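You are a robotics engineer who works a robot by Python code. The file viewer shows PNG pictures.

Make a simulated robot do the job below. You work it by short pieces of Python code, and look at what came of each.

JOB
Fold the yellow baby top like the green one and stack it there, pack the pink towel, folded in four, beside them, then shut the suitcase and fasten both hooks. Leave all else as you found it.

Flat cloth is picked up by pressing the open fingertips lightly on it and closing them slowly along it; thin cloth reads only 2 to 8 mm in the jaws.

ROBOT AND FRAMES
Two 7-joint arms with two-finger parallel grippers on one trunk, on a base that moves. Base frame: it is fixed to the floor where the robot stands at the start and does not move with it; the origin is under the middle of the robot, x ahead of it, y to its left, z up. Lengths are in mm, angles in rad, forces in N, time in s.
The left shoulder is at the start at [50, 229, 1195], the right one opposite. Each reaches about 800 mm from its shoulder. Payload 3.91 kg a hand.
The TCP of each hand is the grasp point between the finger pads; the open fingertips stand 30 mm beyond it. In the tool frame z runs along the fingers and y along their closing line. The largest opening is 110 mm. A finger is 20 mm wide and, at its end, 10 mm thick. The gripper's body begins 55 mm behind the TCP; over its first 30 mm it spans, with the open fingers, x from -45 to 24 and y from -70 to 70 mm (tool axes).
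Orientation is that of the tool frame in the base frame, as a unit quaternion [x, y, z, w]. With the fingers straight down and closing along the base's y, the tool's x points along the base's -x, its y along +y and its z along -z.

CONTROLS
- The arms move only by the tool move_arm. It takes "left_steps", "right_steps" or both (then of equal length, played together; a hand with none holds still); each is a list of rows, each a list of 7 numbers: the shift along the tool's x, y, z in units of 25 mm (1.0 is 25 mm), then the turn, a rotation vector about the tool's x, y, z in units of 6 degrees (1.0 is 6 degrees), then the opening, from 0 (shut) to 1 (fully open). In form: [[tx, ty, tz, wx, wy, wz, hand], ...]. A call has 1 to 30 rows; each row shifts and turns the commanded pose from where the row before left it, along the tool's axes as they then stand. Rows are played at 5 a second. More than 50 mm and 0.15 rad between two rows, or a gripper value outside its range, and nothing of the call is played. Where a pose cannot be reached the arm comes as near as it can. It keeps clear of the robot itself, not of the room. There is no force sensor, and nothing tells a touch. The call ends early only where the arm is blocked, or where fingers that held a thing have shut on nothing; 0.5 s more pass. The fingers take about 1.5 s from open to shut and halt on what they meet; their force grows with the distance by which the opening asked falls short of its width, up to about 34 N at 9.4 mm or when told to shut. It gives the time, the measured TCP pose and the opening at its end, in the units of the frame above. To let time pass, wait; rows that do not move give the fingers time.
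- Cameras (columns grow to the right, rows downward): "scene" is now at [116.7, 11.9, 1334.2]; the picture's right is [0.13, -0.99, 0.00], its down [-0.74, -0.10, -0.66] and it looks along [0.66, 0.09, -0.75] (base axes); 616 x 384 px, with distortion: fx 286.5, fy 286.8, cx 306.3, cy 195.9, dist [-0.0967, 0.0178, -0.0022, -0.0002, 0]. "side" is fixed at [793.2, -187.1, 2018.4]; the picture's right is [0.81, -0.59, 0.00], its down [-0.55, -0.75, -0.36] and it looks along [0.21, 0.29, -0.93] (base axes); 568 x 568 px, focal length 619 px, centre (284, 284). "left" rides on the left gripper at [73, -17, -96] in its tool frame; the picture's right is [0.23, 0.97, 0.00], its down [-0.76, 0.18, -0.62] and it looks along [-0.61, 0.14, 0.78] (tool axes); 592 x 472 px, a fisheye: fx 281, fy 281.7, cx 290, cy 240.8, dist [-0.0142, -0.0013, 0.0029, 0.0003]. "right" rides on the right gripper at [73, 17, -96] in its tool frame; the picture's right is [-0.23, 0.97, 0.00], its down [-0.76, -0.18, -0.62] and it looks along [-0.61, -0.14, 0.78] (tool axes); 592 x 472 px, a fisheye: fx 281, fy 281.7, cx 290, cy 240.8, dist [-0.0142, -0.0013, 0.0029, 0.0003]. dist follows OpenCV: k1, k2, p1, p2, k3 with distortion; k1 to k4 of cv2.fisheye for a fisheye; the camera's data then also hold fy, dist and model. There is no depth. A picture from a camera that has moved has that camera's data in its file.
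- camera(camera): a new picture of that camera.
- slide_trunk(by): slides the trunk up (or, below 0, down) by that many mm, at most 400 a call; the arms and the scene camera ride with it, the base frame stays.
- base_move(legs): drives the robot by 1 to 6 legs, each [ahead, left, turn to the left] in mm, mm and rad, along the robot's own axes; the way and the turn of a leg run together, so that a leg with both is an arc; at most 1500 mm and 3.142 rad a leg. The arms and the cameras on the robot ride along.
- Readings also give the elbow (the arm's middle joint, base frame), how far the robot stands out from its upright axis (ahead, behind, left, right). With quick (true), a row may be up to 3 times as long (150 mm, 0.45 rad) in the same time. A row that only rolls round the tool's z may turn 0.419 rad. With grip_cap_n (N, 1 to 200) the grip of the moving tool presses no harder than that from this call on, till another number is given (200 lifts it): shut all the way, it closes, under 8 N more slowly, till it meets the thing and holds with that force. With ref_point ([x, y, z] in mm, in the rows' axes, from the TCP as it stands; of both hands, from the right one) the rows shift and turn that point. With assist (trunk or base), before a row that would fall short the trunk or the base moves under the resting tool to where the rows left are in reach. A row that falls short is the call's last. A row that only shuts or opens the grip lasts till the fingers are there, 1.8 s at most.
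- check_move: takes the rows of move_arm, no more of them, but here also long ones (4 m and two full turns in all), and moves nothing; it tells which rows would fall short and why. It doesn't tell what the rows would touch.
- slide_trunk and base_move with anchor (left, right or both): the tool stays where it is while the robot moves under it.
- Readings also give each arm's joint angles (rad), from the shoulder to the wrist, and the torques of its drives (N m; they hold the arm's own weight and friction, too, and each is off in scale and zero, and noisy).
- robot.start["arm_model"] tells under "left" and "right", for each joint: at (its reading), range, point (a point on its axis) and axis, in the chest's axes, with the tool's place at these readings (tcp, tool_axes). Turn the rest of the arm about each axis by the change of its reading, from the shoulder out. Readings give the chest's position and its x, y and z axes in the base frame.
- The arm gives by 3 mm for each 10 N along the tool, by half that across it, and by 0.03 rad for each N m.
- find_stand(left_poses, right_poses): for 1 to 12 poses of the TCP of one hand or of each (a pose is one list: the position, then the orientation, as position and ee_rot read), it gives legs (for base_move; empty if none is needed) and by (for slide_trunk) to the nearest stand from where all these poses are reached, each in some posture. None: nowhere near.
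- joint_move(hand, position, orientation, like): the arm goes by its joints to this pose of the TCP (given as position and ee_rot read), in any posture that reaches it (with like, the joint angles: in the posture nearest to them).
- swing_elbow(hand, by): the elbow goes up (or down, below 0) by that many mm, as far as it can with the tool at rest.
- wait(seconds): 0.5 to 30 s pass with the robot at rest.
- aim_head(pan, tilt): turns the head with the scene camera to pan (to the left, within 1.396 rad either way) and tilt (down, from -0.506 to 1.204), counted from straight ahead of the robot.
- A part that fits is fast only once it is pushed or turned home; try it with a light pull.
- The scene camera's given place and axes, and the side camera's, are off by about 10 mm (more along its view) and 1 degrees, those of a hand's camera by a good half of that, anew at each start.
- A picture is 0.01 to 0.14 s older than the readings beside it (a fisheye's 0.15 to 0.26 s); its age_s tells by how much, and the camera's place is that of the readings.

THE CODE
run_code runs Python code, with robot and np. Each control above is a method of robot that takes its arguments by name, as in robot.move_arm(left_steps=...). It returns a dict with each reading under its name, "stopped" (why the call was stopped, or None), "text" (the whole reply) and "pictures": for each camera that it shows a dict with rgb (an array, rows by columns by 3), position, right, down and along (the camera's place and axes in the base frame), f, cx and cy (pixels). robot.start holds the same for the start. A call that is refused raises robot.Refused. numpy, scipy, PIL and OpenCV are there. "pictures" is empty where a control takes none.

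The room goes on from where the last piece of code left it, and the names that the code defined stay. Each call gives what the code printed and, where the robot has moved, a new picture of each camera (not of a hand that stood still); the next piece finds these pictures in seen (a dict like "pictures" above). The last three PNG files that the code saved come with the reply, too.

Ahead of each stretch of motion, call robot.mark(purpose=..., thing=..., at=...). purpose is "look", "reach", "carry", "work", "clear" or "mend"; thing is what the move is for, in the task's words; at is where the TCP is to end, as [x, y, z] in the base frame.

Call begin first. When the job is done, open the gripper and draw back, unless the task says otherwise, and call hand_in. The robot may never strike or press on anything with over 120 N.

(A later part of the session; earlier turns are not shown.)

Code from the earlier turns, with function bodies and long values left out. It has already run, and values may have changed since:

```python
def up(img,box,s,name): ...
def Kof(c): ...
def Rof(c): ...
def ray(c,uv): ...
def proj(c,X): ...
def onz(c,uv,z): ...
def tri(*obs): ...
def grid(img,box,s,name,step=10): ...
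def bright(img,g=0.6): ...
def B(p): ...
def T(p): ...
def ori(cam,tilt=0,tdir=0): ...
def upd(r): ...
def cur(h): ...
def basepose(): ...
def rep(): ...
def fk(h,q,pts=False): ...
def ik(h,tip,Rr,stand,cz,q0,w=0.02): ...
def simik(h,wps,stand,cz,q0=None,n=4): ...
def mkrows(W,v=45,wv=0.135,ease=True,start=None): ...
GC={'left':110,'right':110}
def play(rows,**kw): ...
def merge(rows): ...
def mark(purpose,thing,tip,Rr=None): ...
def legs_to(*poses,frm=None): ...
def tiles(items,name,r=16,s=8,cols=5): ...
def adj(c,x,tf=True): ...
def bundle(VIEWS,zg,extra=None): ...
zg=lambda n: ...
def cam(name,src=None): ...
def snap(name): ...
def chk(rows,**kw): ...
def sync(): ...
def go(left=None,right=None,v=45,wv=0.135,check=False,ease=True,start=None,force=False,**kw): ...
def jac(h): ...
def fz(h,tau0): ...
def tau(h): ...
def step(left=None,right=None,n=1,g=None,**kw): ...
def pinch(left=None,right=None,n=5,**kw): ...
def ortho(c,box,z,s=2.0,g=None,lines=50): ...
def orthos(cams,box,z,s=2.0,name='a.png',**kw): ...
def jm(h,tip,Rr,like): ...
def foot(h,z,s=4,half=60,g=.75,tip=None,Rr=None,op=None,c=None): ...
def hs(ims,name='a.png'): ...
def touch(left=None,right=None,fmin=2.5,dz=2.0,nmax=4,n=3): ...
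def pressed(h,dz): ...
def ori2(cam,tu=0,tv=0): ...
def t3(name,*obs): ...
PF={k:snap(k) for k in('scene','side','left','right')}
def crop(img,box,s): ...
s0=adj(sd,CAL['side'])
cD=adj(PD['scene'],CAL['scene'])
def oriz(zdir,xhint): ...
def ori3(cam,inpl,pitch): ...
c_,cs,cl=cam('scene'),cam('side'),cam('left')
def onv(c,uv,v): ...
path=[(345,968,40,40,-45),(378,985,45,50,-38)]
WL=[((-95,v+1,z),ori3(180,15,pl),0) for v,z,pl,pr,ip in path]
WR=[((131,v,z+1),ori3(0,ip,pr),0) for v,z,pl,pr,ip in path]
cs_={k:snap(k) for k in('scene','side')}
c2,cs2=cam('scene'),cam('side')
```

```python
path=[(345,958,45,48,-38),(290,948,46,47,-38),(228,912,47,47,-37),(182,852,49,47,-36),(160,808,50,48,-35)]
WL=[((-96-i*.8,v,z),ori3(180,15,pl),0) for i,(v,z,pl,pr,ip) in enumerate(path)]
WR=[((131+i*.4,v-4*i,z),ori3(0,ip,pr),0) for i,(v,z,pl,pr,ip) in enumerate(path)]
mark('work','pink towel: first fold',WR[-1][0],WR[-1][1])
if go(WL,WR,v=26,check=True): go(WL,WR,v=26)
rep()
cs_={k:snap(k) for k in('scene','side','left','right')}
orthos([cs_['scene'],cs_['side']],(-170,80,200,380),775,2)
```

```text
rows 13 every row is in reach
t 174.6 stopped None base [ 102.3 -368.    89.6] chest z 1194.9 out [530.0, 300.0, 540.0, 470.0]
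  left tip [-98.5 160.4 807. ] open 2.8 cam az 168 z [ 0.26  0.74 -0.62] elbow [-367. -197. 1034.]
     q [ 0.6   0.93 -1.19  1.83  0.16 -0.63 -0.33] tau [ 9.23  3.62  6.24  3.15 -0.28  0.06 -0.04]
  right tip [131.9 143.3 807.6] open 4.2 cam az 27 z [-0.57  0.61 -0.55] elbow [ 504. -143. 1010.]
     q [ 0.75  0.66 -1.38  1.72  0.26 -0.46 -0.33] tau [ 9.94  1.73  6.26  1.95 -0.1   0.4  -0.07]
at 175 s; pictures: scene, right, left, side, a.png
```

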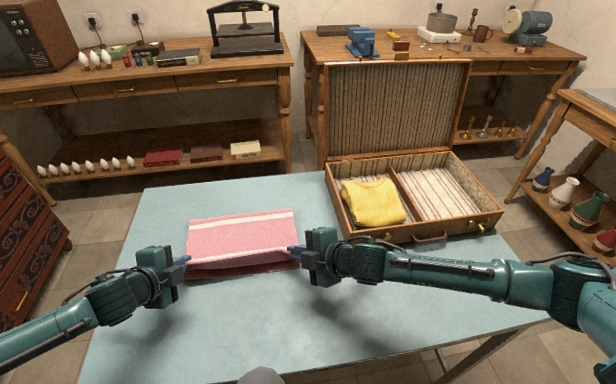

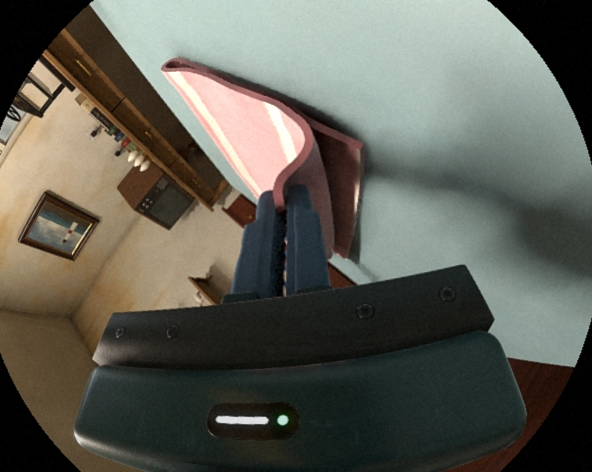

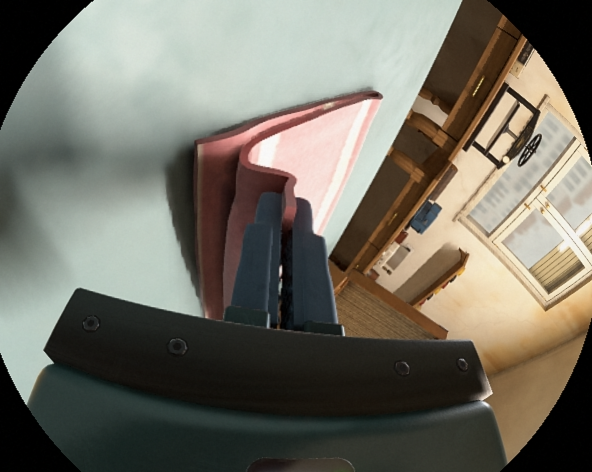

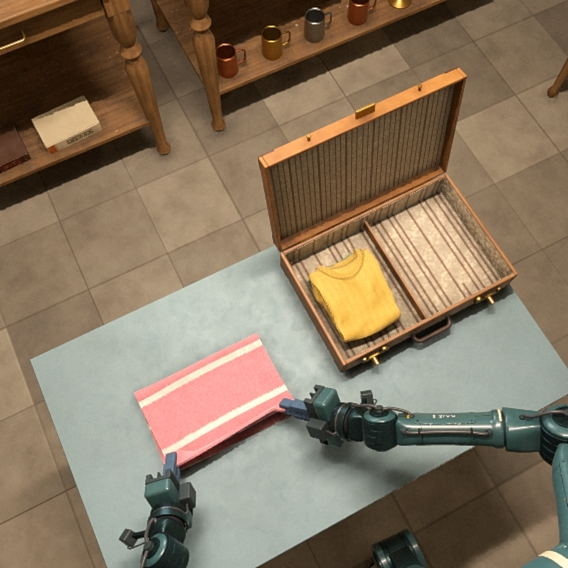

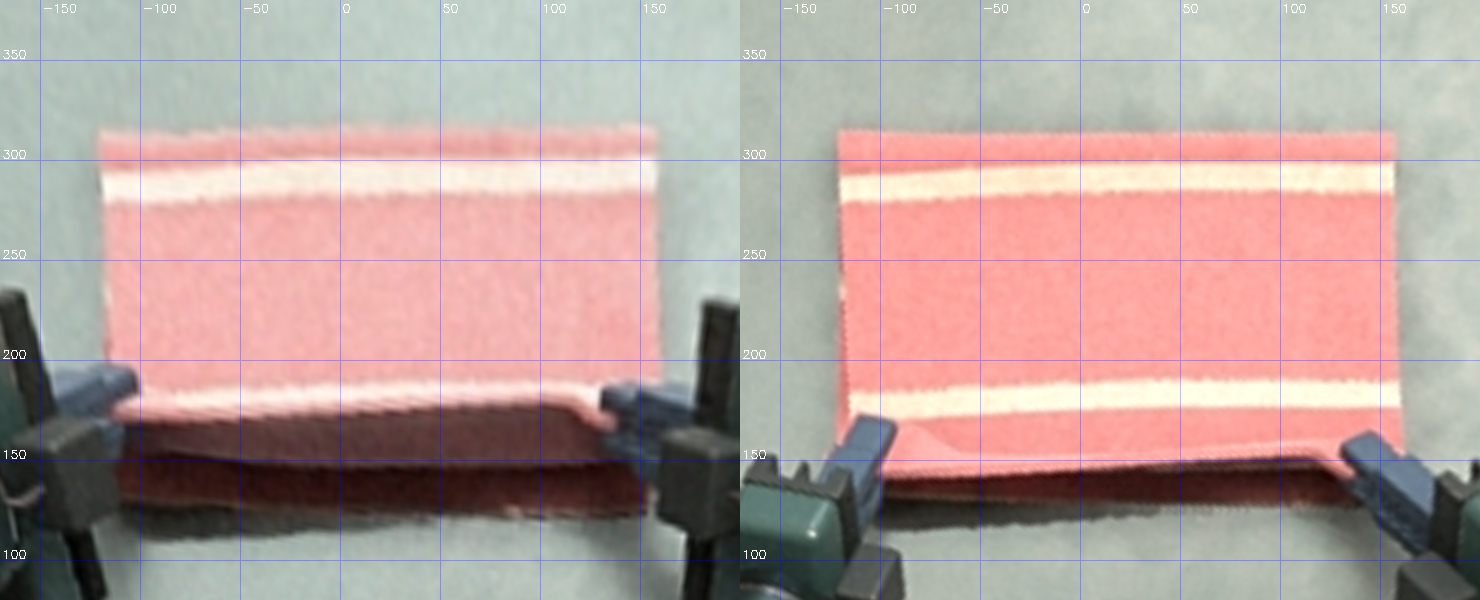

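```python
path=[(205,858,48,47,-36),(280,915,46,47,-38),(362,925,45,48,-38),(310,931,46,47,-38),(245,895,47,47,-37),(195,843,48,47,-36),(166,805,48,47,-35)]
off=[14,7,0,2,6,11,16]
WL=[((-99,v,z),ori3(180,15,pl),0) for (v,z,pl,pr,ip) in path]
WR=[((131,v-o_*1.1,z+(16-o_)*.5),ori3(0,ip,pr),0) for o_,(v,z,pl,pr,ip) in zip(off,path)]
mark('mend','pink towel: even up the first fold',WR[-1][0],WR[-1][1])
if go(WL,WR,v=30,check=True): go(WL,WR,v=30)
rep()
cs_={k:snap(k) for k in('scene','side','left','right')}
orthos([cs_['scene'],cs_['side']],(-170,80,200,380),775,2)
```

```text
rows 19 every row is in reach
t 178.8 stopped None base [ 102.3 -368.    89.6] chest z 1194.6 out [540.0, 300.0, 530.0, 470.0]
  left tip [-98.9 166.1 805.6] open 2.8 cam az 169 z [ 0.26  0.72 -0.65] elbow [-365. -186. 1040.]
     q [ 0.67  0.93 -1.24  1.81  0.24 -0.63 -0.36] tau [ 8.67  2.82  6.55  2.94 -0.45  0.06  0.06]
  right tip [131.5 148.1 804.9] open 4.2 cam az 27 z [-0.57  0.6  -0.56] elbow [ 501. -137. 1014.]
     q [ 0.78  0.65 -1.42  1.69  0.28 -0.44 -0.33] tau [10.18  1.71  6.38  1.51 -0.11  0.5  -0.06]
at 179 s; pictures: scene, right, left, side, a.png
```

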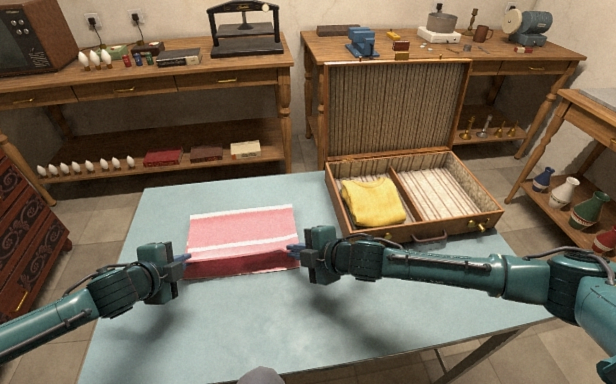

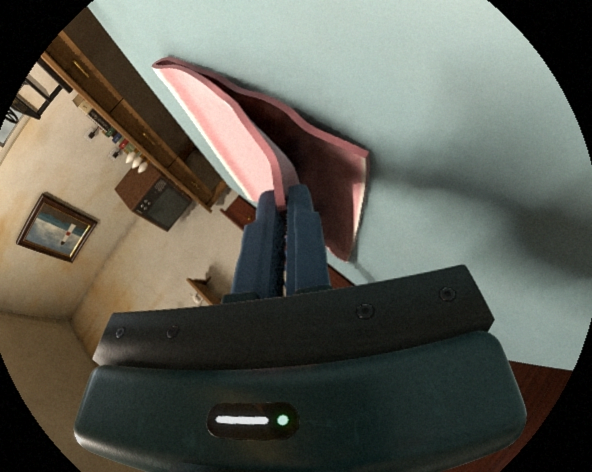

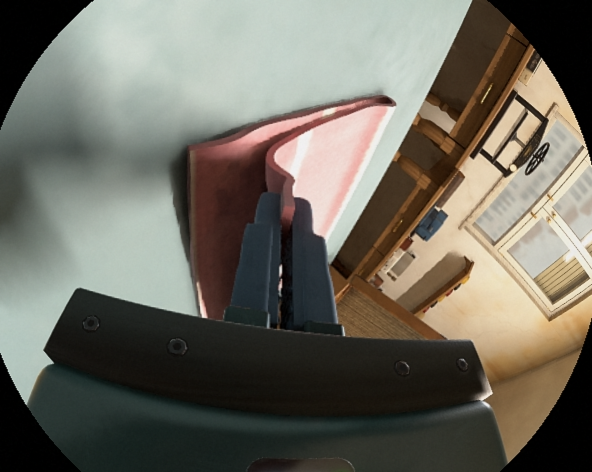

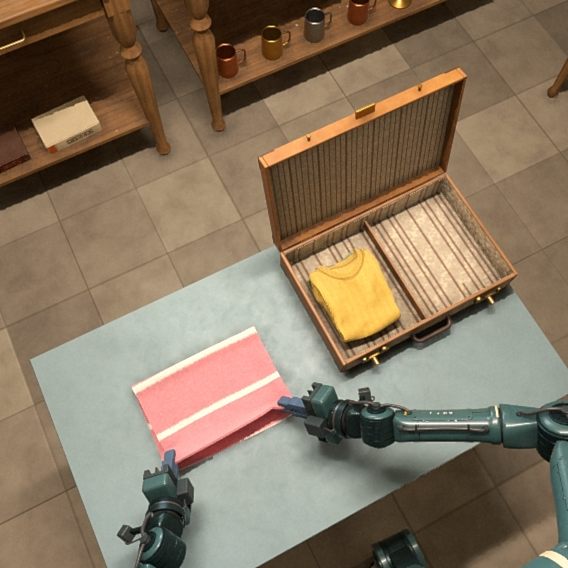

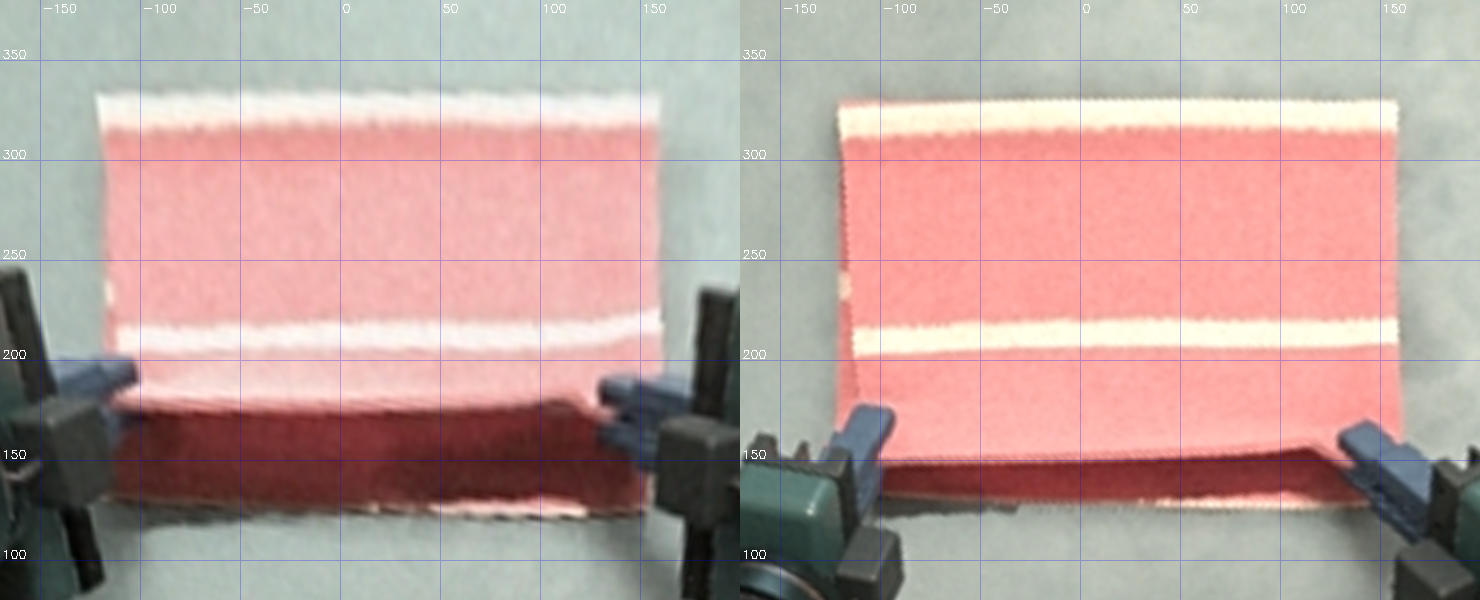

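```python
RL=ori3(180,15,46); RR=ori3(0,-35,46)
WL=[((-103,155,791),RL,0),((-103,155,792),RL,0)]
WR=[((130,142,790),RR,0),((130,141,790),RR,0)]
mark('work','pink towel: lay the corners down',WR[-1][0],RR)
go(WL,WR,v=14)
mark('clear','pink towel',(165,105,850))
WL=[((-103,156,795),RL,16),((-108,137,800),ori3(180,15,38),22),((-108,122,815),ori3(180,14,30),26),((-80,110,860),ori3(-170,10,20),34)]
WR=[((130,142,794),RR,16),((146,126,799),ori3(0,-33,40),22),((160,113,815),ori3(0,-28,32),26),((165,115,865),ori3(15,-15,20),34)]
go(WL,WR,v=22); rep()
cs_={k:snap(k) for k in('scene','side')}
orthos([cs_['scene'],cs_['side']],(-170,80,200,380),774,2)
```

```text
t 182.1 stopped None base [ 102.3 -368.    89.6] chest z 1195.0 out [520.0, 300.0, 530.0, 460.0]
  left tip [-80.3 110.2 860.8] open 32.8 cam az -174 z [ 0.18  0.33 -0.93] elbow [-361. -141. 1086.]
     q [ 0.99  0.9  -1.28  1.94  0.98 -1.19 -0.39] tau [ 9.81  0.59  6.71  1.53 -0.16  0.21  0.03]
  right tip [165.4 113.8 864.8] open 33.0 cam az 19 z [-0.26  0.33 -0.91] elbow [ 497.  -73. 1110.]
     q [ 1.24  0.63 -1.59  1.85  0.99 -1.08 -0.56] tau [10.86  0.95  7.47  0.08 -0.24  0.42  0.  ]
at 182 s; pictures: scene, right, left, side, a.png
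```

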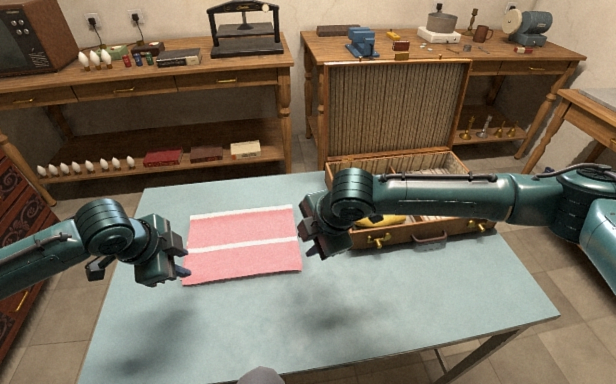

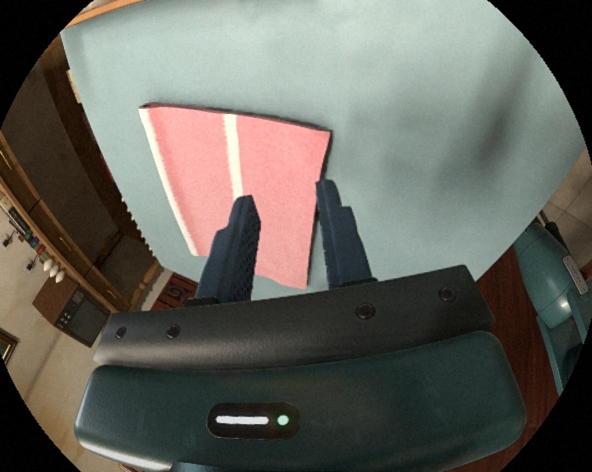

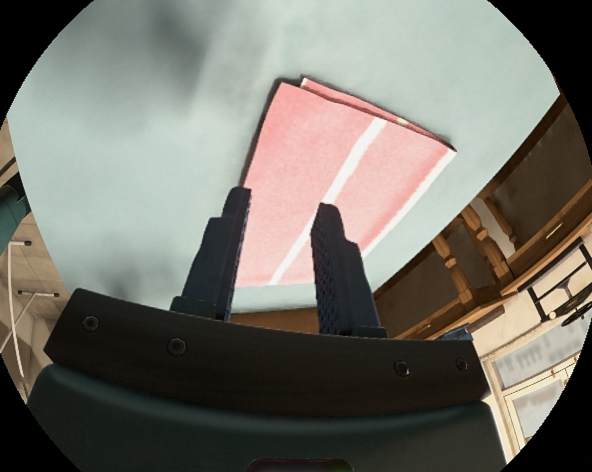

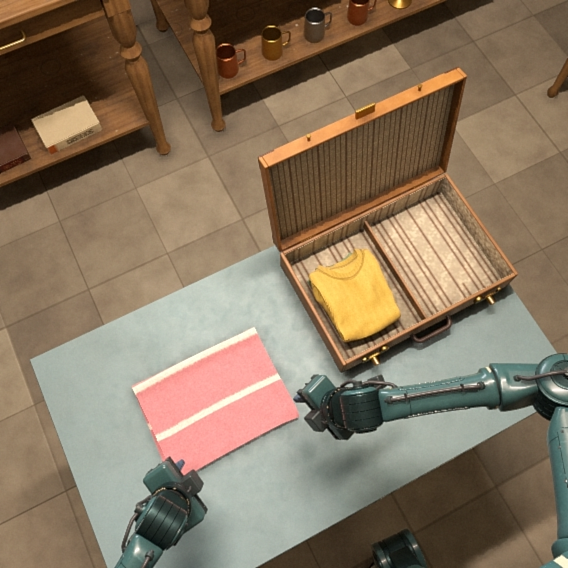

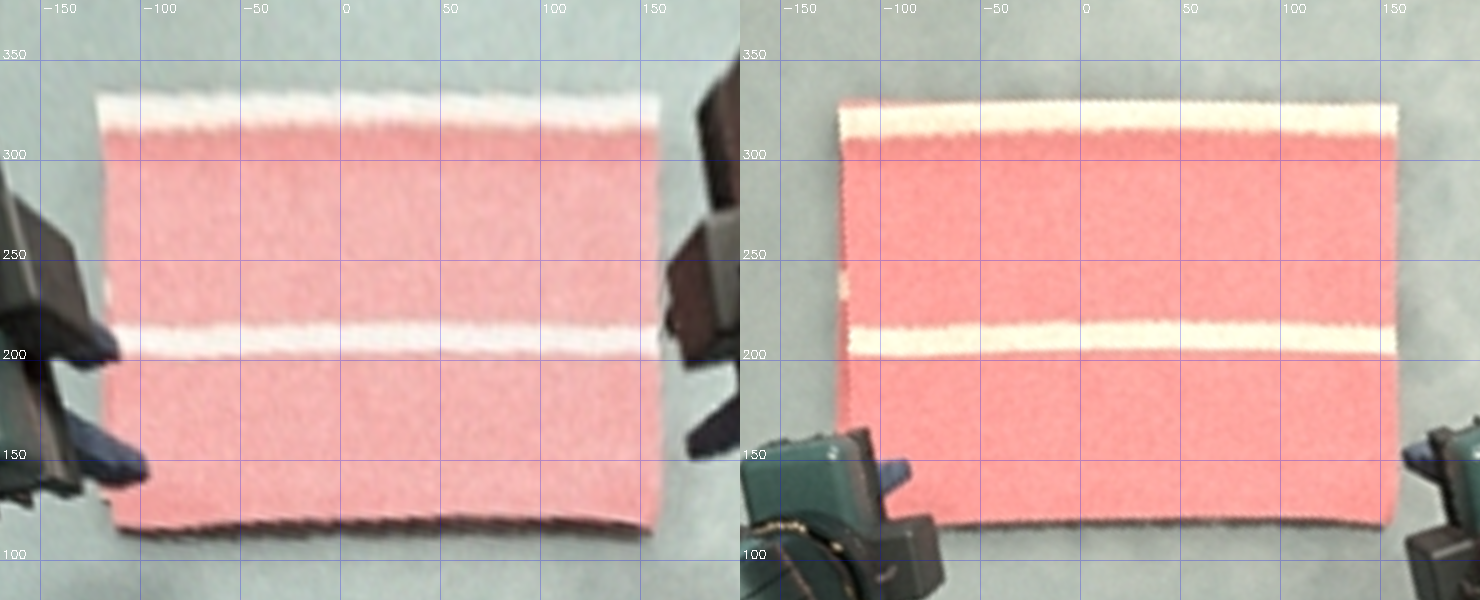

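```python
cl,cr=cam('left'),cam('right')
print('left corners',onz(cl,(303,77),770).round(0),onz(cl,(281,82),773).round(0),'right',onz(cr,(331,131),773).round(0))
cF=PF['scene']; t3('divider back',(s0,(365,220)),(cD,(434,153.5))); t3('divider',(cF,(349,154)),(PF['side'],(365,221)))
print('divider top front',tri((cF,(355,190)),(PF['side'],(393,268)))[0])
SD=(0,-277,90); SE=(455,-277,90)
qL=simik('left',[((18,148,850),ori2(-90,0,4)),((18,148,772),ori2(-90,0,4)),((18,190,980),ori2(-90,5,10))],SD,1195)
qR=simik('right',[((18,306,850),ori2(90,0,10)),((18,306,772),ori2(90,0,10)),((18,348,980),ori2(90,5,18))],SD,1195)
simik('left',[((473,190,980),ori2(-90,5,10)),((712,200,925),ori2(-90,22,14)),((620,200,880),ori2(-90,22,14)),((545,200,790),ori2(-90,22,10))],SE,1195,q0=qL)
simik('right',[((473,348,980),ori2(90,5,18)),((712,358,925),ori2(90,12,20)),((620,358,880),ori2(90,12,20)),((545,358,790),ori2(90,12,20))],SE,1195,q0=qR)
```

```text
left corners [-123.  132.  770.] [-116.  117.  773.] right [160. 111. 773.]
divider back [482. 431. 793.] 1.3
divider [486. 429. 790.] 0.3
divider top front [488.09 306.57 779.26]
l [ 18 148 850] err 0 0 q [ 0.9   0.14 -1.17  1.6   0.82 -1.8   1.21] elb [-254.   20. 1008.] wr [  18.  133. 1069.] ext 454
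l [ 18 148 772] err 0 0 q [ 0.81  0.14 -1.24  1.46  0.73 -1.61  1.16] elb [-252.    1.  985.] wr [ 18. 133. 991.] ext 481
l [ 18 190 980] err 0 0 q [ 1.1   0.13 -1.    1.66  0.94 -1.92  1.21] elb [-253.   54. 1064.] wr [  -1.  152. 1196.] ext 442
r [ 18 306 850] err 0 0 q [ 1.35  0.1  -1.63  1.01  1.28 -1.28 -2.18] elb [ 242.   75. 1125.] wr [  18.  268. 1067.] ext 553
r [ 18 306 772] err 0 0 q [ 1.22  0.02 -1.67  0.81  1.24 -1.14 -2.25] elb [ 216.   64. 1086.] wr [ 18. 268. 989.] ext 576
r [ 18 348 980] err 0 0 q [ 1.57  0.06 -1.59  0.98  1.28 -1.43 -2.19] elb [ 227.   84. 1194.] wr [  -1.  280. 1188.] ext 557
l [473 190 980] err 0 0 q [ 1.1   0.13 -1.    1.66  0.94 -1.92  1.21] elb [ 202.   54. 1064.] wr [ 454.  152. 1196.] ext 442
l [712 200 925] err 0 0 q [ 1.14 -0.37 -1.21  0.99  0.84 -1.3   1.23] elb [ 356.   32. 1083.] wr [ 630.  148. 1123.] ext 556
l [620 200 880] err 0 0 q [ 1.01 -0.06 -1.24  1.34  0.82 -1.31  1.25] elb [ 262.   37. 1036.] wr [ 538.  148. 1078.] ext 502
l [545 200 790] err 0 0 q [ 0.87  0.14 -1.25  1.36  0.87 -1.17  1.1 ] elb [203.  13. 999.] wr [463. 163. 991.] ext 500
r [473 348 980] err 0 0 q [ 1.57  0.06 -1.59  0.98  1.28 -1.43 -2.19] elb [ 682.   84. 1194.] wr [ 454.  280. 1188.] ext 557
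r [712 358 925] err 0 0 q [ 1.51  0.59 -1.69  1.27  1.17 -1.29 -2.37] elb [ 839.   42. 1176.] wr [ 667.  283. 1127.] ext 515
r [620 358 880] err 0 0 q [ 1.43  0.35 -1.72  1.15  1.11 -1.27 -2.22] elb [ 773.   67. 1151.] wr [ 575.  283. 1082.] ext 534
r [545 358 790] err 0 0 q [ 1.27  0.06 -1.76  0.78  1.06 -1.14 -2.2 ] elb [ 681.   68. 1098.] wr [500. 283. 992.] ext 579
at 182 s; pictures: none, as the robot has not moved
```

```python
mark('reach','pink towel: middle line',(18,306,772))
WL=[((20,75,860),ori2(-130,5,10),45),((120,57,850),ori2(-90,0,4),56)]
WR=[((150,175,865),ori2(55,-6,14),45),((120,215,850),ori2(90,0,10),56)]
go(WL,WR)
r=upd(robot.base_move(legs=legs_to((0,-277,90)))); rep()
```

```text
t 186.8 stopped None base [  -3.7 -278.    89.9] chest z 1194.9 out [660.0, 300.0, 320.0, 310.0]
  left tip [ 16.  147.8 848.9] open 55.8 cam az -90 z [-0.    0.07 -1.  ] elbow [-256.   21. 1012.]
     q [ 0.91  0.14 -1.19  1.59  0.84 -1.78  1.23] tau [11.77 -3.9   5.72  3.26  0.08 -0.09  0.03]
  right tip [ 14.  306.3 849.4] open 56.0 cam az 90 z [-0.    0.18 -0.98] elbow [ 236.   77. 1140.]
     q [ 1.41  0.1  -1.74  1.    1.38 -1.22 -2.17] tau [15.21 -0.47  5.89 -1.55 -0.07  0.13 -0.02]
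at 187 s; pictures: scene, right, left, side
```

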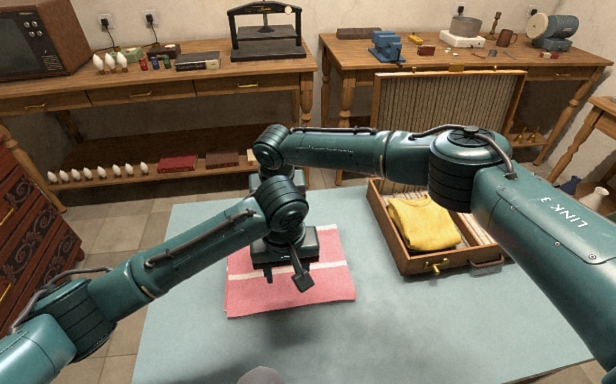

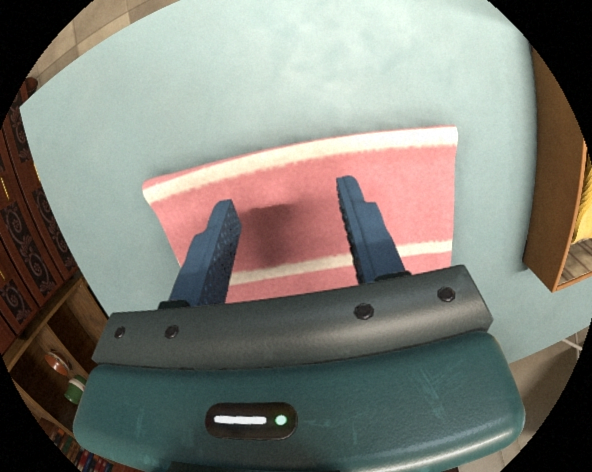

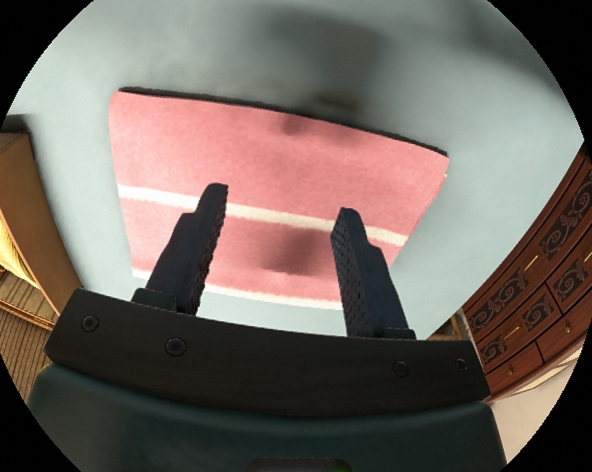

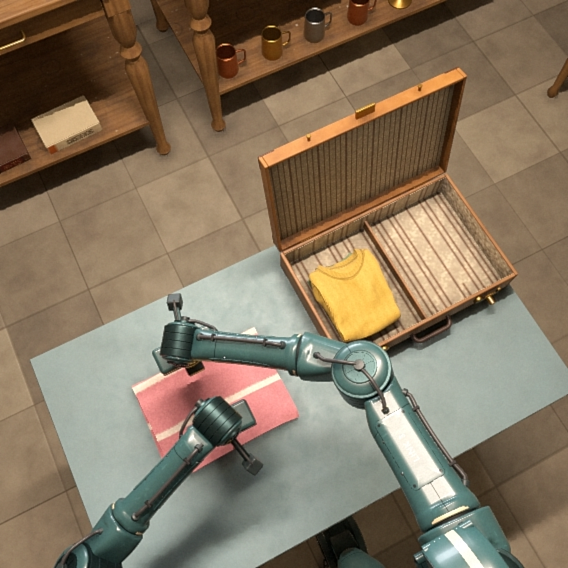

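```python
cl,cr=cam('left'),cam('right')
hs([ortho(cl,(-150,90,190,350),773,2.2,lines=50),ortho(cr,(-150,90,190,350),773,2.2,lines=50)])
print('L',onz(cl,(110,104),773),onz(cl,(117,191),773),onz(cl,(448,158),773),onz(cl,(446,175),770),onz(cl,(406,241),773))
print('R',onz(cr,(142,186),775),onz(cr,(457,128),775),onz(cr,(456,160),773),onz(cr,(156,215),773))
```

```text
L [156.77 128.7  773.  ] [158.24 210.62 773.  ] [-110.7   116.32  773.  ] [-119.55  132.06  770.  ] [-116.01  207.76  773.  ]
R [-119.59  323.5   775.  ] [157.59 321.07 775.  ] [156.15 292.79 773.  ] [-117.69  292.81  773.  ]
at 187 s; pictures: a.png
```

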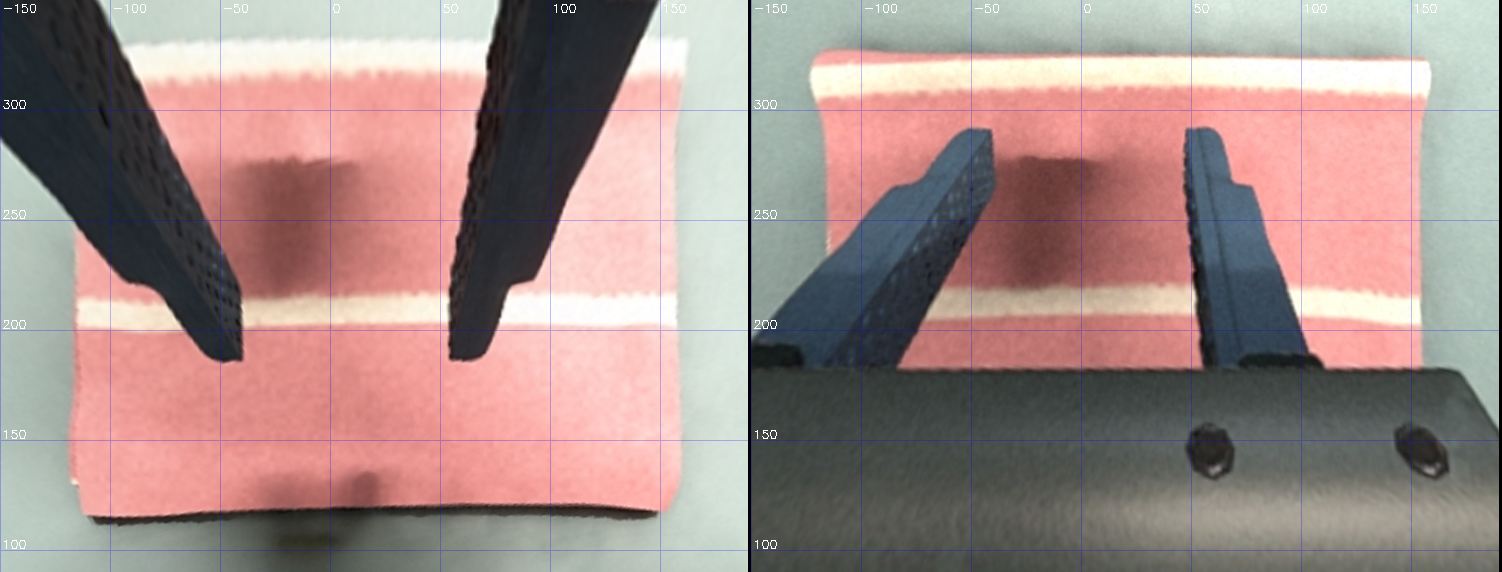

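```python
go([((22,146,792),ori2(-90,0,3),56)],[((22,302,792),ori2(90,0,9),56)],v=30)
ok=touch((22.5,146,769.5),(22.5,302,768.5),fmin=3.5)
if ok:
    mark('work','pink towel: second fold, lift along the middle',(22,340,980))
    pinch((0,0,0),(0,0,0),n=8); rep()
```

```text
0 {'left': ([21.6, 146.2, 770.7], np.float64(2.3)), 'right': ([22.2, 301.8, 769.4], np.float64(3.6))}
1 {'left': ([21.8, 146.3, 769.8], np.float64(3.6)), 'right': ([22.2, 301.6, 769.4], np.float64(3.0))}
2 {'left': ([21.8, 146.3, 769.9], np.float64(3.3)), 'right': ([22.2, 301.7, 768.5], np.float64(5.4))}
3 {'left': ([21.8, 146.5, 768.9], np.float64(6.3)), 'right': ([22.1, 301.7, 768.5], np.float64(5.0))}
t 198.7 stopped None base [  -4.  -277.7   89.9] chest z 1195.0 out [660.0, 300.0, 310.0, 300.0]
  left tip [ 23.5 147.5 771. ] open 9.2 cam az -90 z [ 0.    0.06 -1.  ] elbow [-247.    2.  987.]
     q [ 0.82  0.11 -1.25  1.42  0.75 -1.6   1.15] tau [ 6.65 -2.61  2.65  1.96  0.39 -0.08  0.07]
  right tip [ 22.5 301.1 769. ] open 10.0 cam az 90 z [-0.    0.16 -0.99] elbow [ 217.   66. 1093.]
     q [ 1.25  0.04 -1.76  0.83  1.33 -1.11 -2.25] tau [12.81 -0.96  4.24 -1.12 -0.02  0.21 -0.02]
at 199 s; pictures: scene, right, left, side
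```

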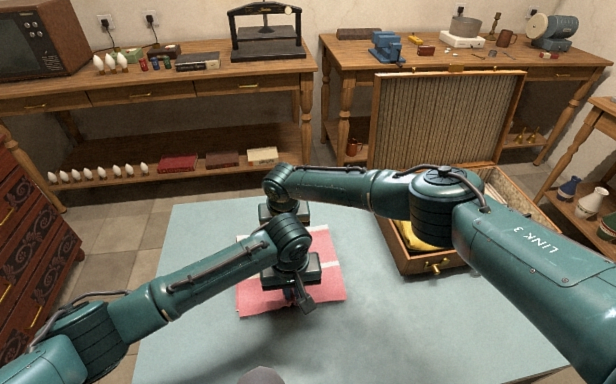

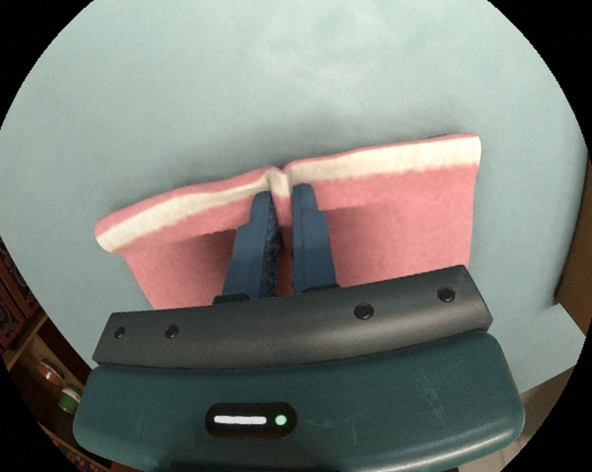

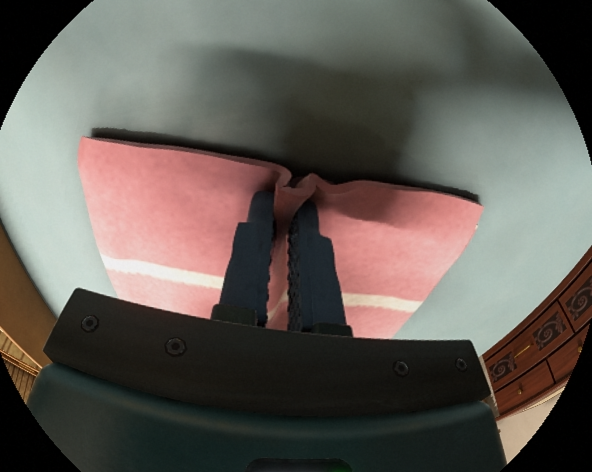

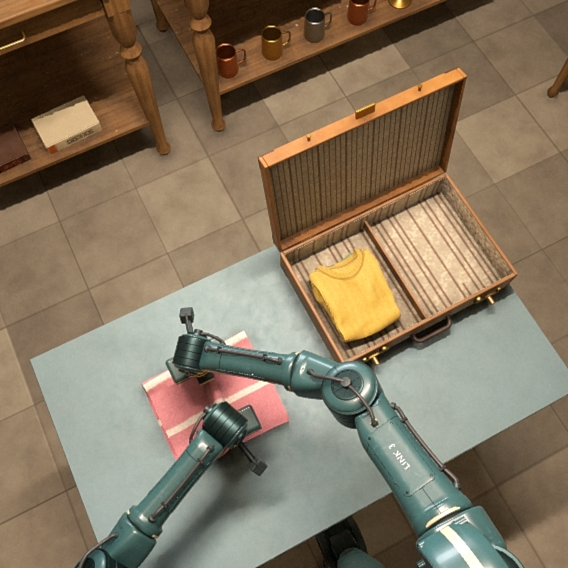

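```python
go([((22,158,840),ori2(-90,0,6),0),((22,185,960),ori2(-90,5,11),0)],[((22,313,840),ori2(90,0,12),0),((22,341,960),ori2(90,4,18),0)],v=28,start={'left':pressed('left',4),'right':pressed('right',3)}); rep()
```

```text
t 201.0 stopped None base [  -4.  -277.7   89.9] chest z 1195.3 out [670.0, 300.0, 330.0, 310.0]
  left tip [ 21.  185.3 958.2] open 8.0 cam az -90 z [ 0.08  0.18 -0.98] elbow [-268.   58. 1079.]
     q [ 1.16  0.18 -1.16  1.66  1.01 -1.79  1.28] tau [12.94 -2.75  6.18  2.05  0.44  0.05  0.12]
  right tip [ 22.1 341.1 960.4] open 9.2 cam az 91 z [ 0.07  0.3  -0.95] elbow [ 237.   82. 1201.]
     q [ 1.6   0.1  -1.72  1.05  1.37 -1.34 -2.15] tau [16.32  0.57  6.24 -2.47 -0.62  0.4   0.01]
at 201 s; pictures: scene, right, left, side
```

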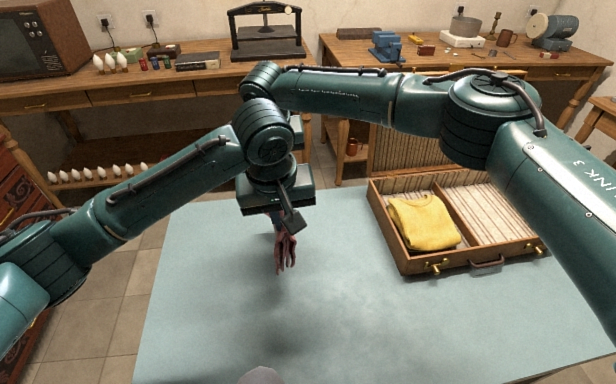

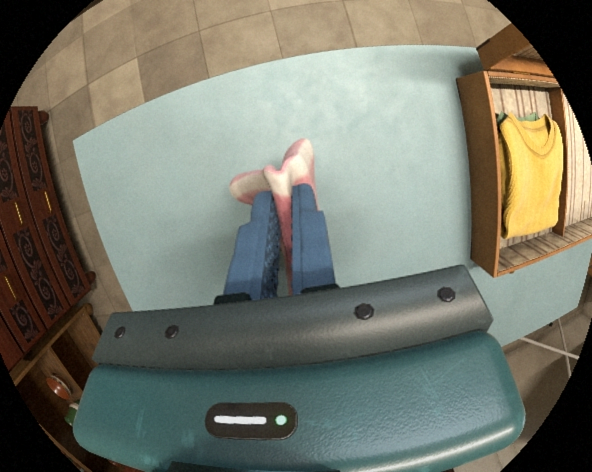

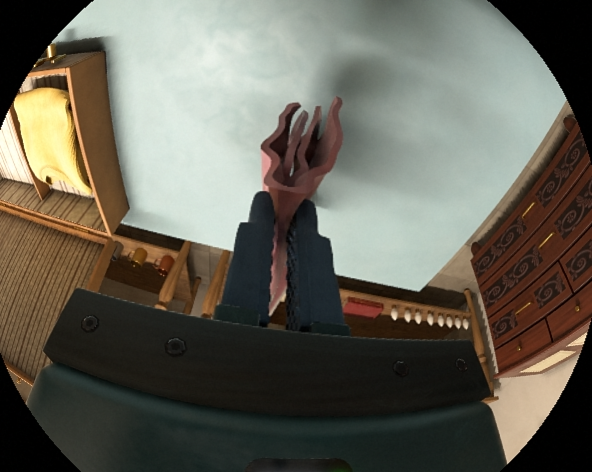

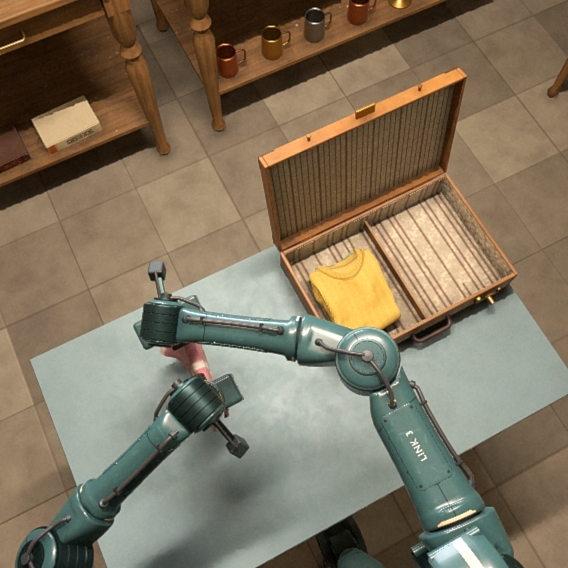

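```python
cl,cr,c_,cs=cam('left'),cam('right'),cam('scene'),cam('side')
t3('-u outer near corner',(cl,(338,98)),(c_,(277,272)))
t3('+u outer near corner',(cl,(298,103)),(c_,(292,267)))
t3('-u far corner',(cr,(231,188)),(cs,(163,353)))
hs([crop(bright(cl['rgb'],.7),(240,80,360,220),6),crop(bright(c_['rgb'],.7),(255,215,315,285),10),crop(cr['rgb'],(215,125,335,220),5)])
```

```text
-u outer near corner [  0. 149. 870.] 0.8
+u outer near corner [ 28. 166. 855.] 1.7
-u far corner [-32. 341. 842.] 1.7
at 201 s; pictures: a.png
```

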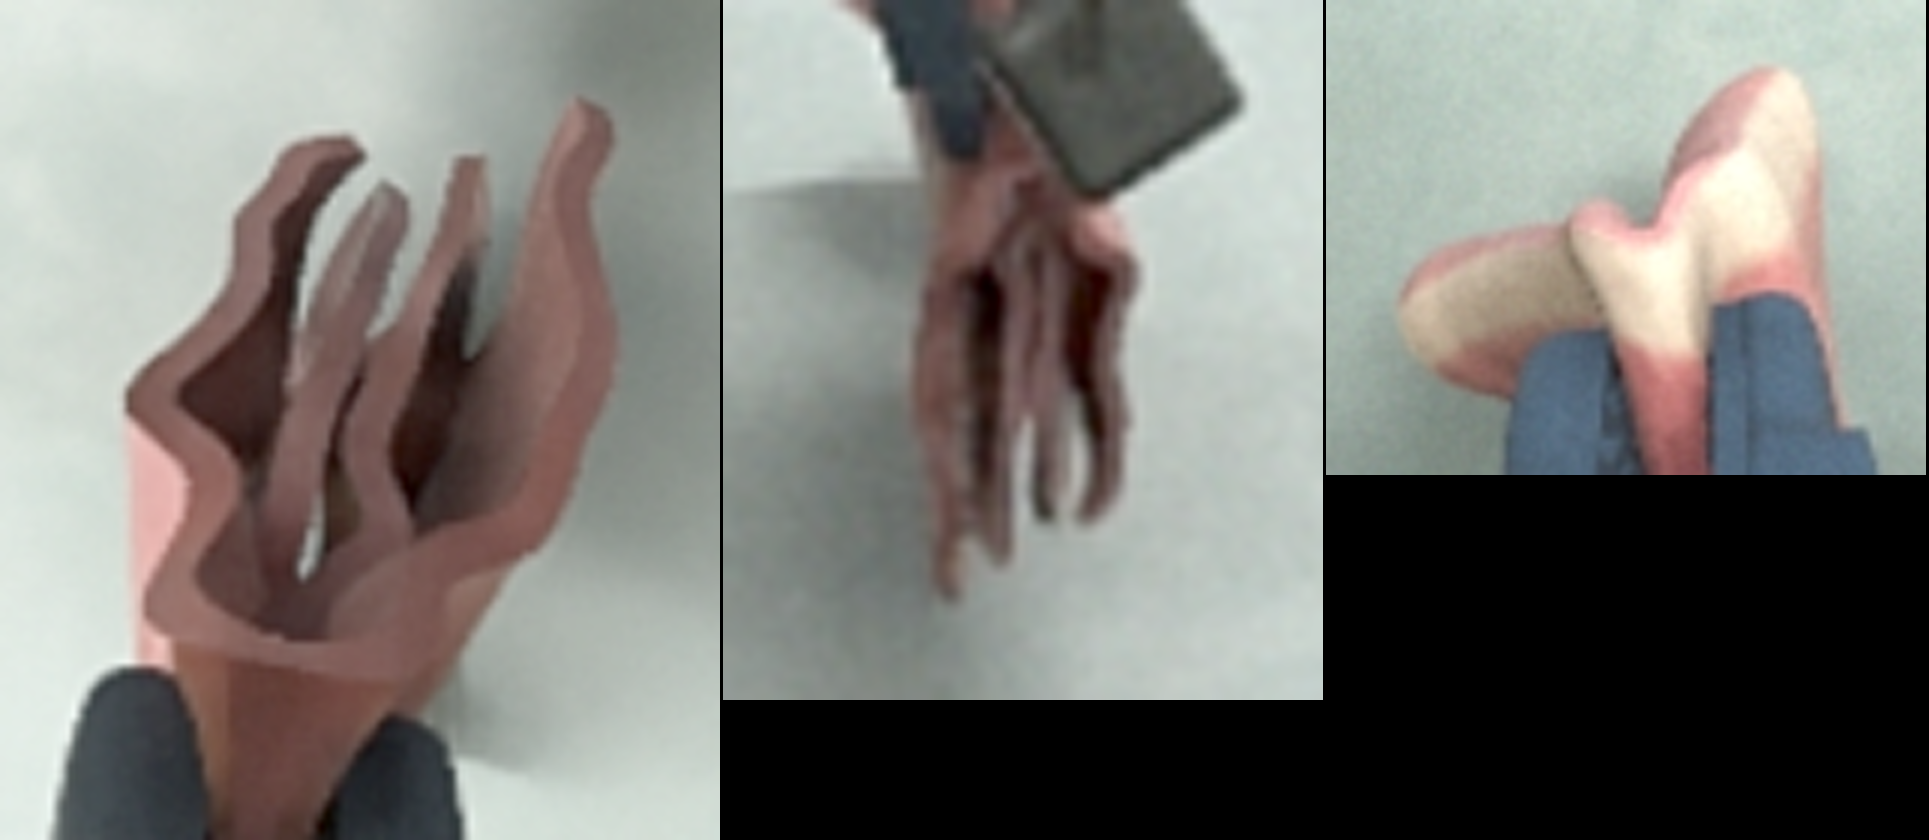

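```python
mark('carry','pink towel',(545,361,790))
go([((120,203,985),ori2(-90,14,13),0)],[((120,359,985),ori2(90,8,19),0)],v=40)
r=upd(robot.base_move(legs=legs_to((500,-280,90)))); rep()
r=upd(robot.aim_head(pan=-0.1,tilt=0.88))
```

```text
t 211.9 stopped stopped in leg 1: the robot was blocked (the scanner: something stands in the base's way); the commanded pose is now the measured one base [ 431.8 -277.7   90.2] chest z 1195.1 out [690.0, 300.0, 300.0, 370.0]
  left tip [552.2 203.5 984.8] open 8.0 cam az -88 z [ 0.24  0.23 -0.94] elbow [ 233.   61. 1091.]
     q [ 1.2  -0.04 -1.12  1.44  0.95 -1.65  1.28] tau [13.51 -4.03  6.46  2.7   0.14  0.2   0.09]
  right tip [552.4 359.  985.1] open 9.0 cam az 92 z [ 0.14  0.33 -0.93] elbow [ 733.   73. 1214.]
     q [ 1.64  0.3  -1.72  1.16  1.33 -1.38 -2.25] tau [15.72 -0.08  6.72 -2.54 -0.42  0.18 -0.05]
at 213 s; pictures: scene, right, left, side
```

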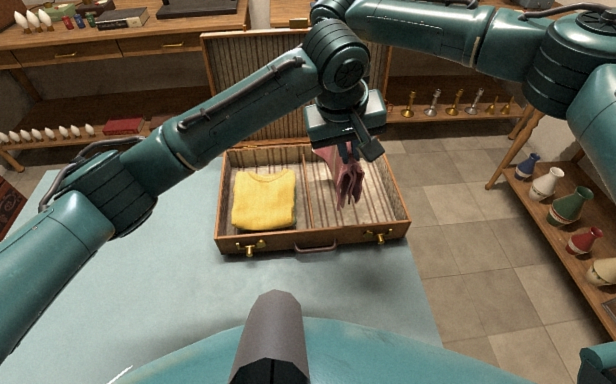

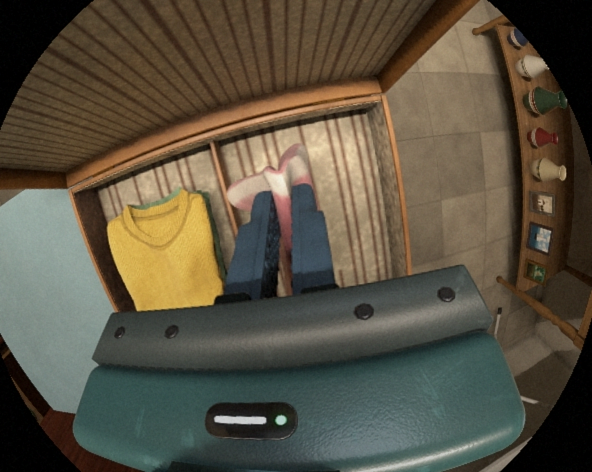

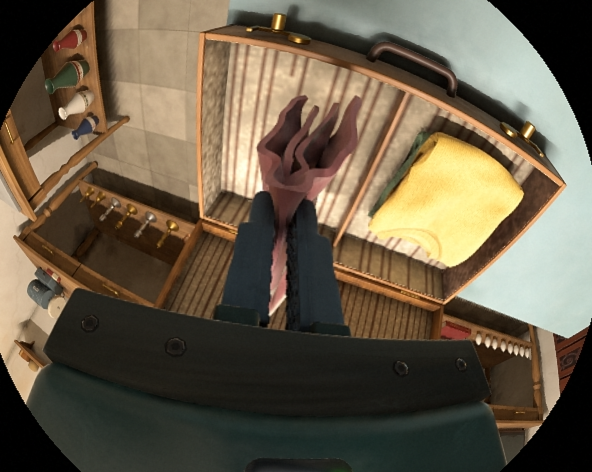

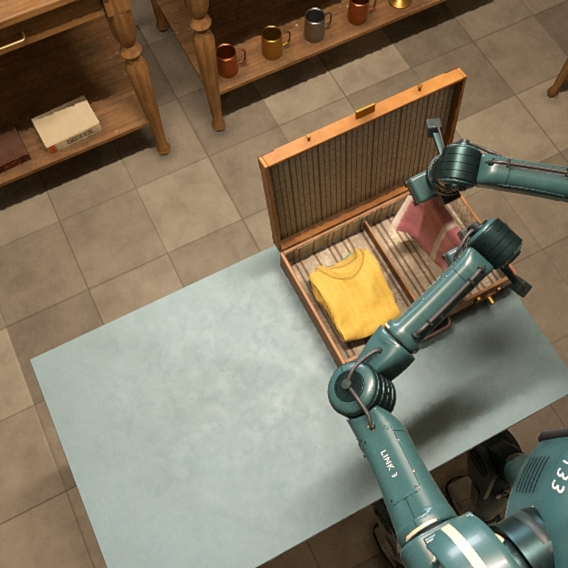

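```python
sync(); GC['left']=GC['right']=0
for uu,tl,tr in [(745,35,25),(735,38,30),(725,35,25)]:
    WL=[((660,204,975),ori2(-90,25,14),0),((uu,205,945),ori2(-90,tl,15),0),((uu-3,205,905),ori2(-90,tl,15),0),((695,205,872),ori2(-90,tl-3,14),0),((640,205,850),ori2(-90,26,13),0),((585,205,835),ori2(-90,22,12),0),((555,205,805),ori2(-90,20,11),0),((545,205,792),ori2(-90,20,10),0)]
    WR=[((660,360,975),ori2(90,17,20),0),((uu,361,945),ori2(90,tr,20),0),((uu-3,361,905),ori2(90,tr,20),0),((695,361,872),ori2(90,tr-2,20),0),((640,361,850),ori2(90,18,20),0),((585,361,835),ori2(90,15,20),0),((555,361,805),ori2(90,13,21),0),((545,361,792),ori2(90,12,21),0)]
    go(WL,WR,v=28,check=True)
```

```text
rows 18 every row is in reach
rows 17 every row is in reach
rows 17 every row is in reach
at 213 s; pictures: scene, side
```

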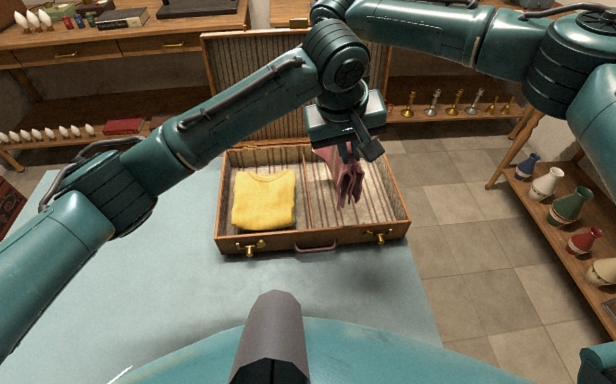

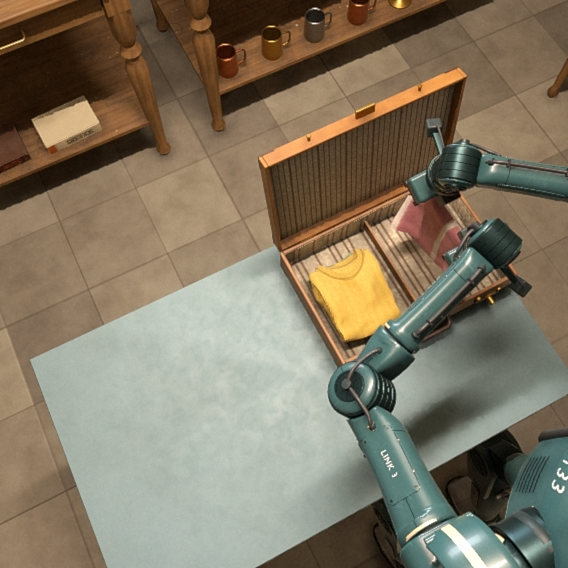

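```python
uu,tl,tr=748,35,27
WL=[((660,204,978),ori2(-90,25,14),0),((uu,205,950),ori2(-90,tl,15),0),((uu-3,205,905),ori2(-90,tl,15),0),((695,205,872),ori2(-90,tl-3,14),0),((640,205,852),ori2(-90,26,13),0)]
WR=[((660,360,978),ori2(90,17,20),0),((uu,361,950),ori2(90,tr,20),0),((uu-3,361,905),ori2(90,tr,20),0),((695,361,872),ori2(90,tr-2,20),0),((640,361,852),ori2(90,18,20),0)]
go(WL,WR,v=28); rep()
```

```text
Traceback (most recent call last):
  File "code94", line 5, in <module>
    go(WL,WR,v=28); rep()
    ~~^^^^^^^^^^^^
  File "code13", line 12, in go
    if 'short' in txt and not force: raise RuntimeError('not played: '+txt)
                                     ^^^^^^^^^^^^^^^^^^^^^^^^^^^^^^^^^^^^^^
RuntimeError: not played: left hand would fall short: row 8 (row 8: joint 2 at its end (1 is at the shoulder); short by 9.0 mm and 0.017 rad; another posture of the arm reaches the last pose; with assist the robot looks for a place from which the rows are in reach)
at 213 s; pictures: scene, side
```

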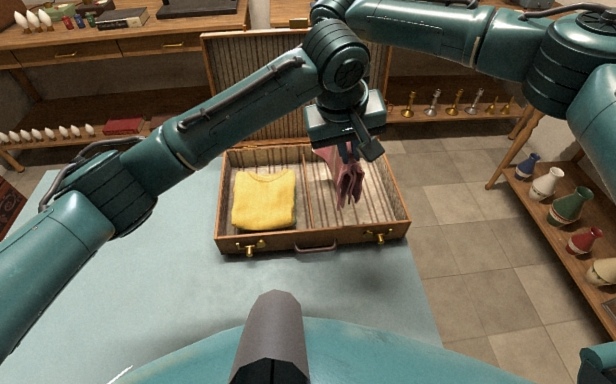

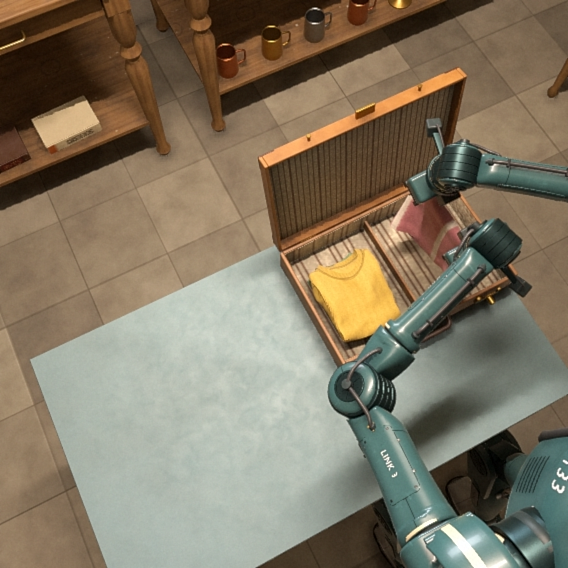

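```python
WL=[((652,204,978),ori2(-90,26,14),0),((733,205,950),ori2(-90,37,15),0),((731,205,905),ori2(-90,37,15),0),((690,205,872),ori2(-90,32,14),0),((640,205,852),ori2(-90,26,13),0)]
WR=[((660,360,978),ori2(90,17,20),0),((748,360,950),ori2(90,28,20),0),((745,360,905),ori2(90,28,20),0),((695,361,872),ori2(90,25,20),0),((640,361,852),ori2(90,18,20),0)]
go(WL,WR,v=28); rep()
```

```text
t 216.3 stopped None base [ 431.9 -277.7   90.2] chest z 1195.1 out [680.0, 300.0, 300.0, 390.0]
  left tip [640.  205.1 851.9] open 7.6 cam az -87 z [ 0.44  0.21 -0.87] elbow [ 277.   21. 1028.]
     q [ 0.96 -0.19 -1.21  1.12  0.8  -1.16  1.15] tau [12.67 -6.38  4.78  3.8   0.09 -0.01  0.08]
  right tip [639.3 360.3 851.7] open 8.8 cam az 93 z [ 0.31  0.34 -0.89] elbow [ 749.   66. 1152.]
     q [ 1.45  0.36 -1.87  1.09  1.12 -1.22 -2.21] tau [15.71  0.03  6.36 -1.97 -0.42  0.35 -0.05]
at 217 s; pictures: scene, right, left, side
```

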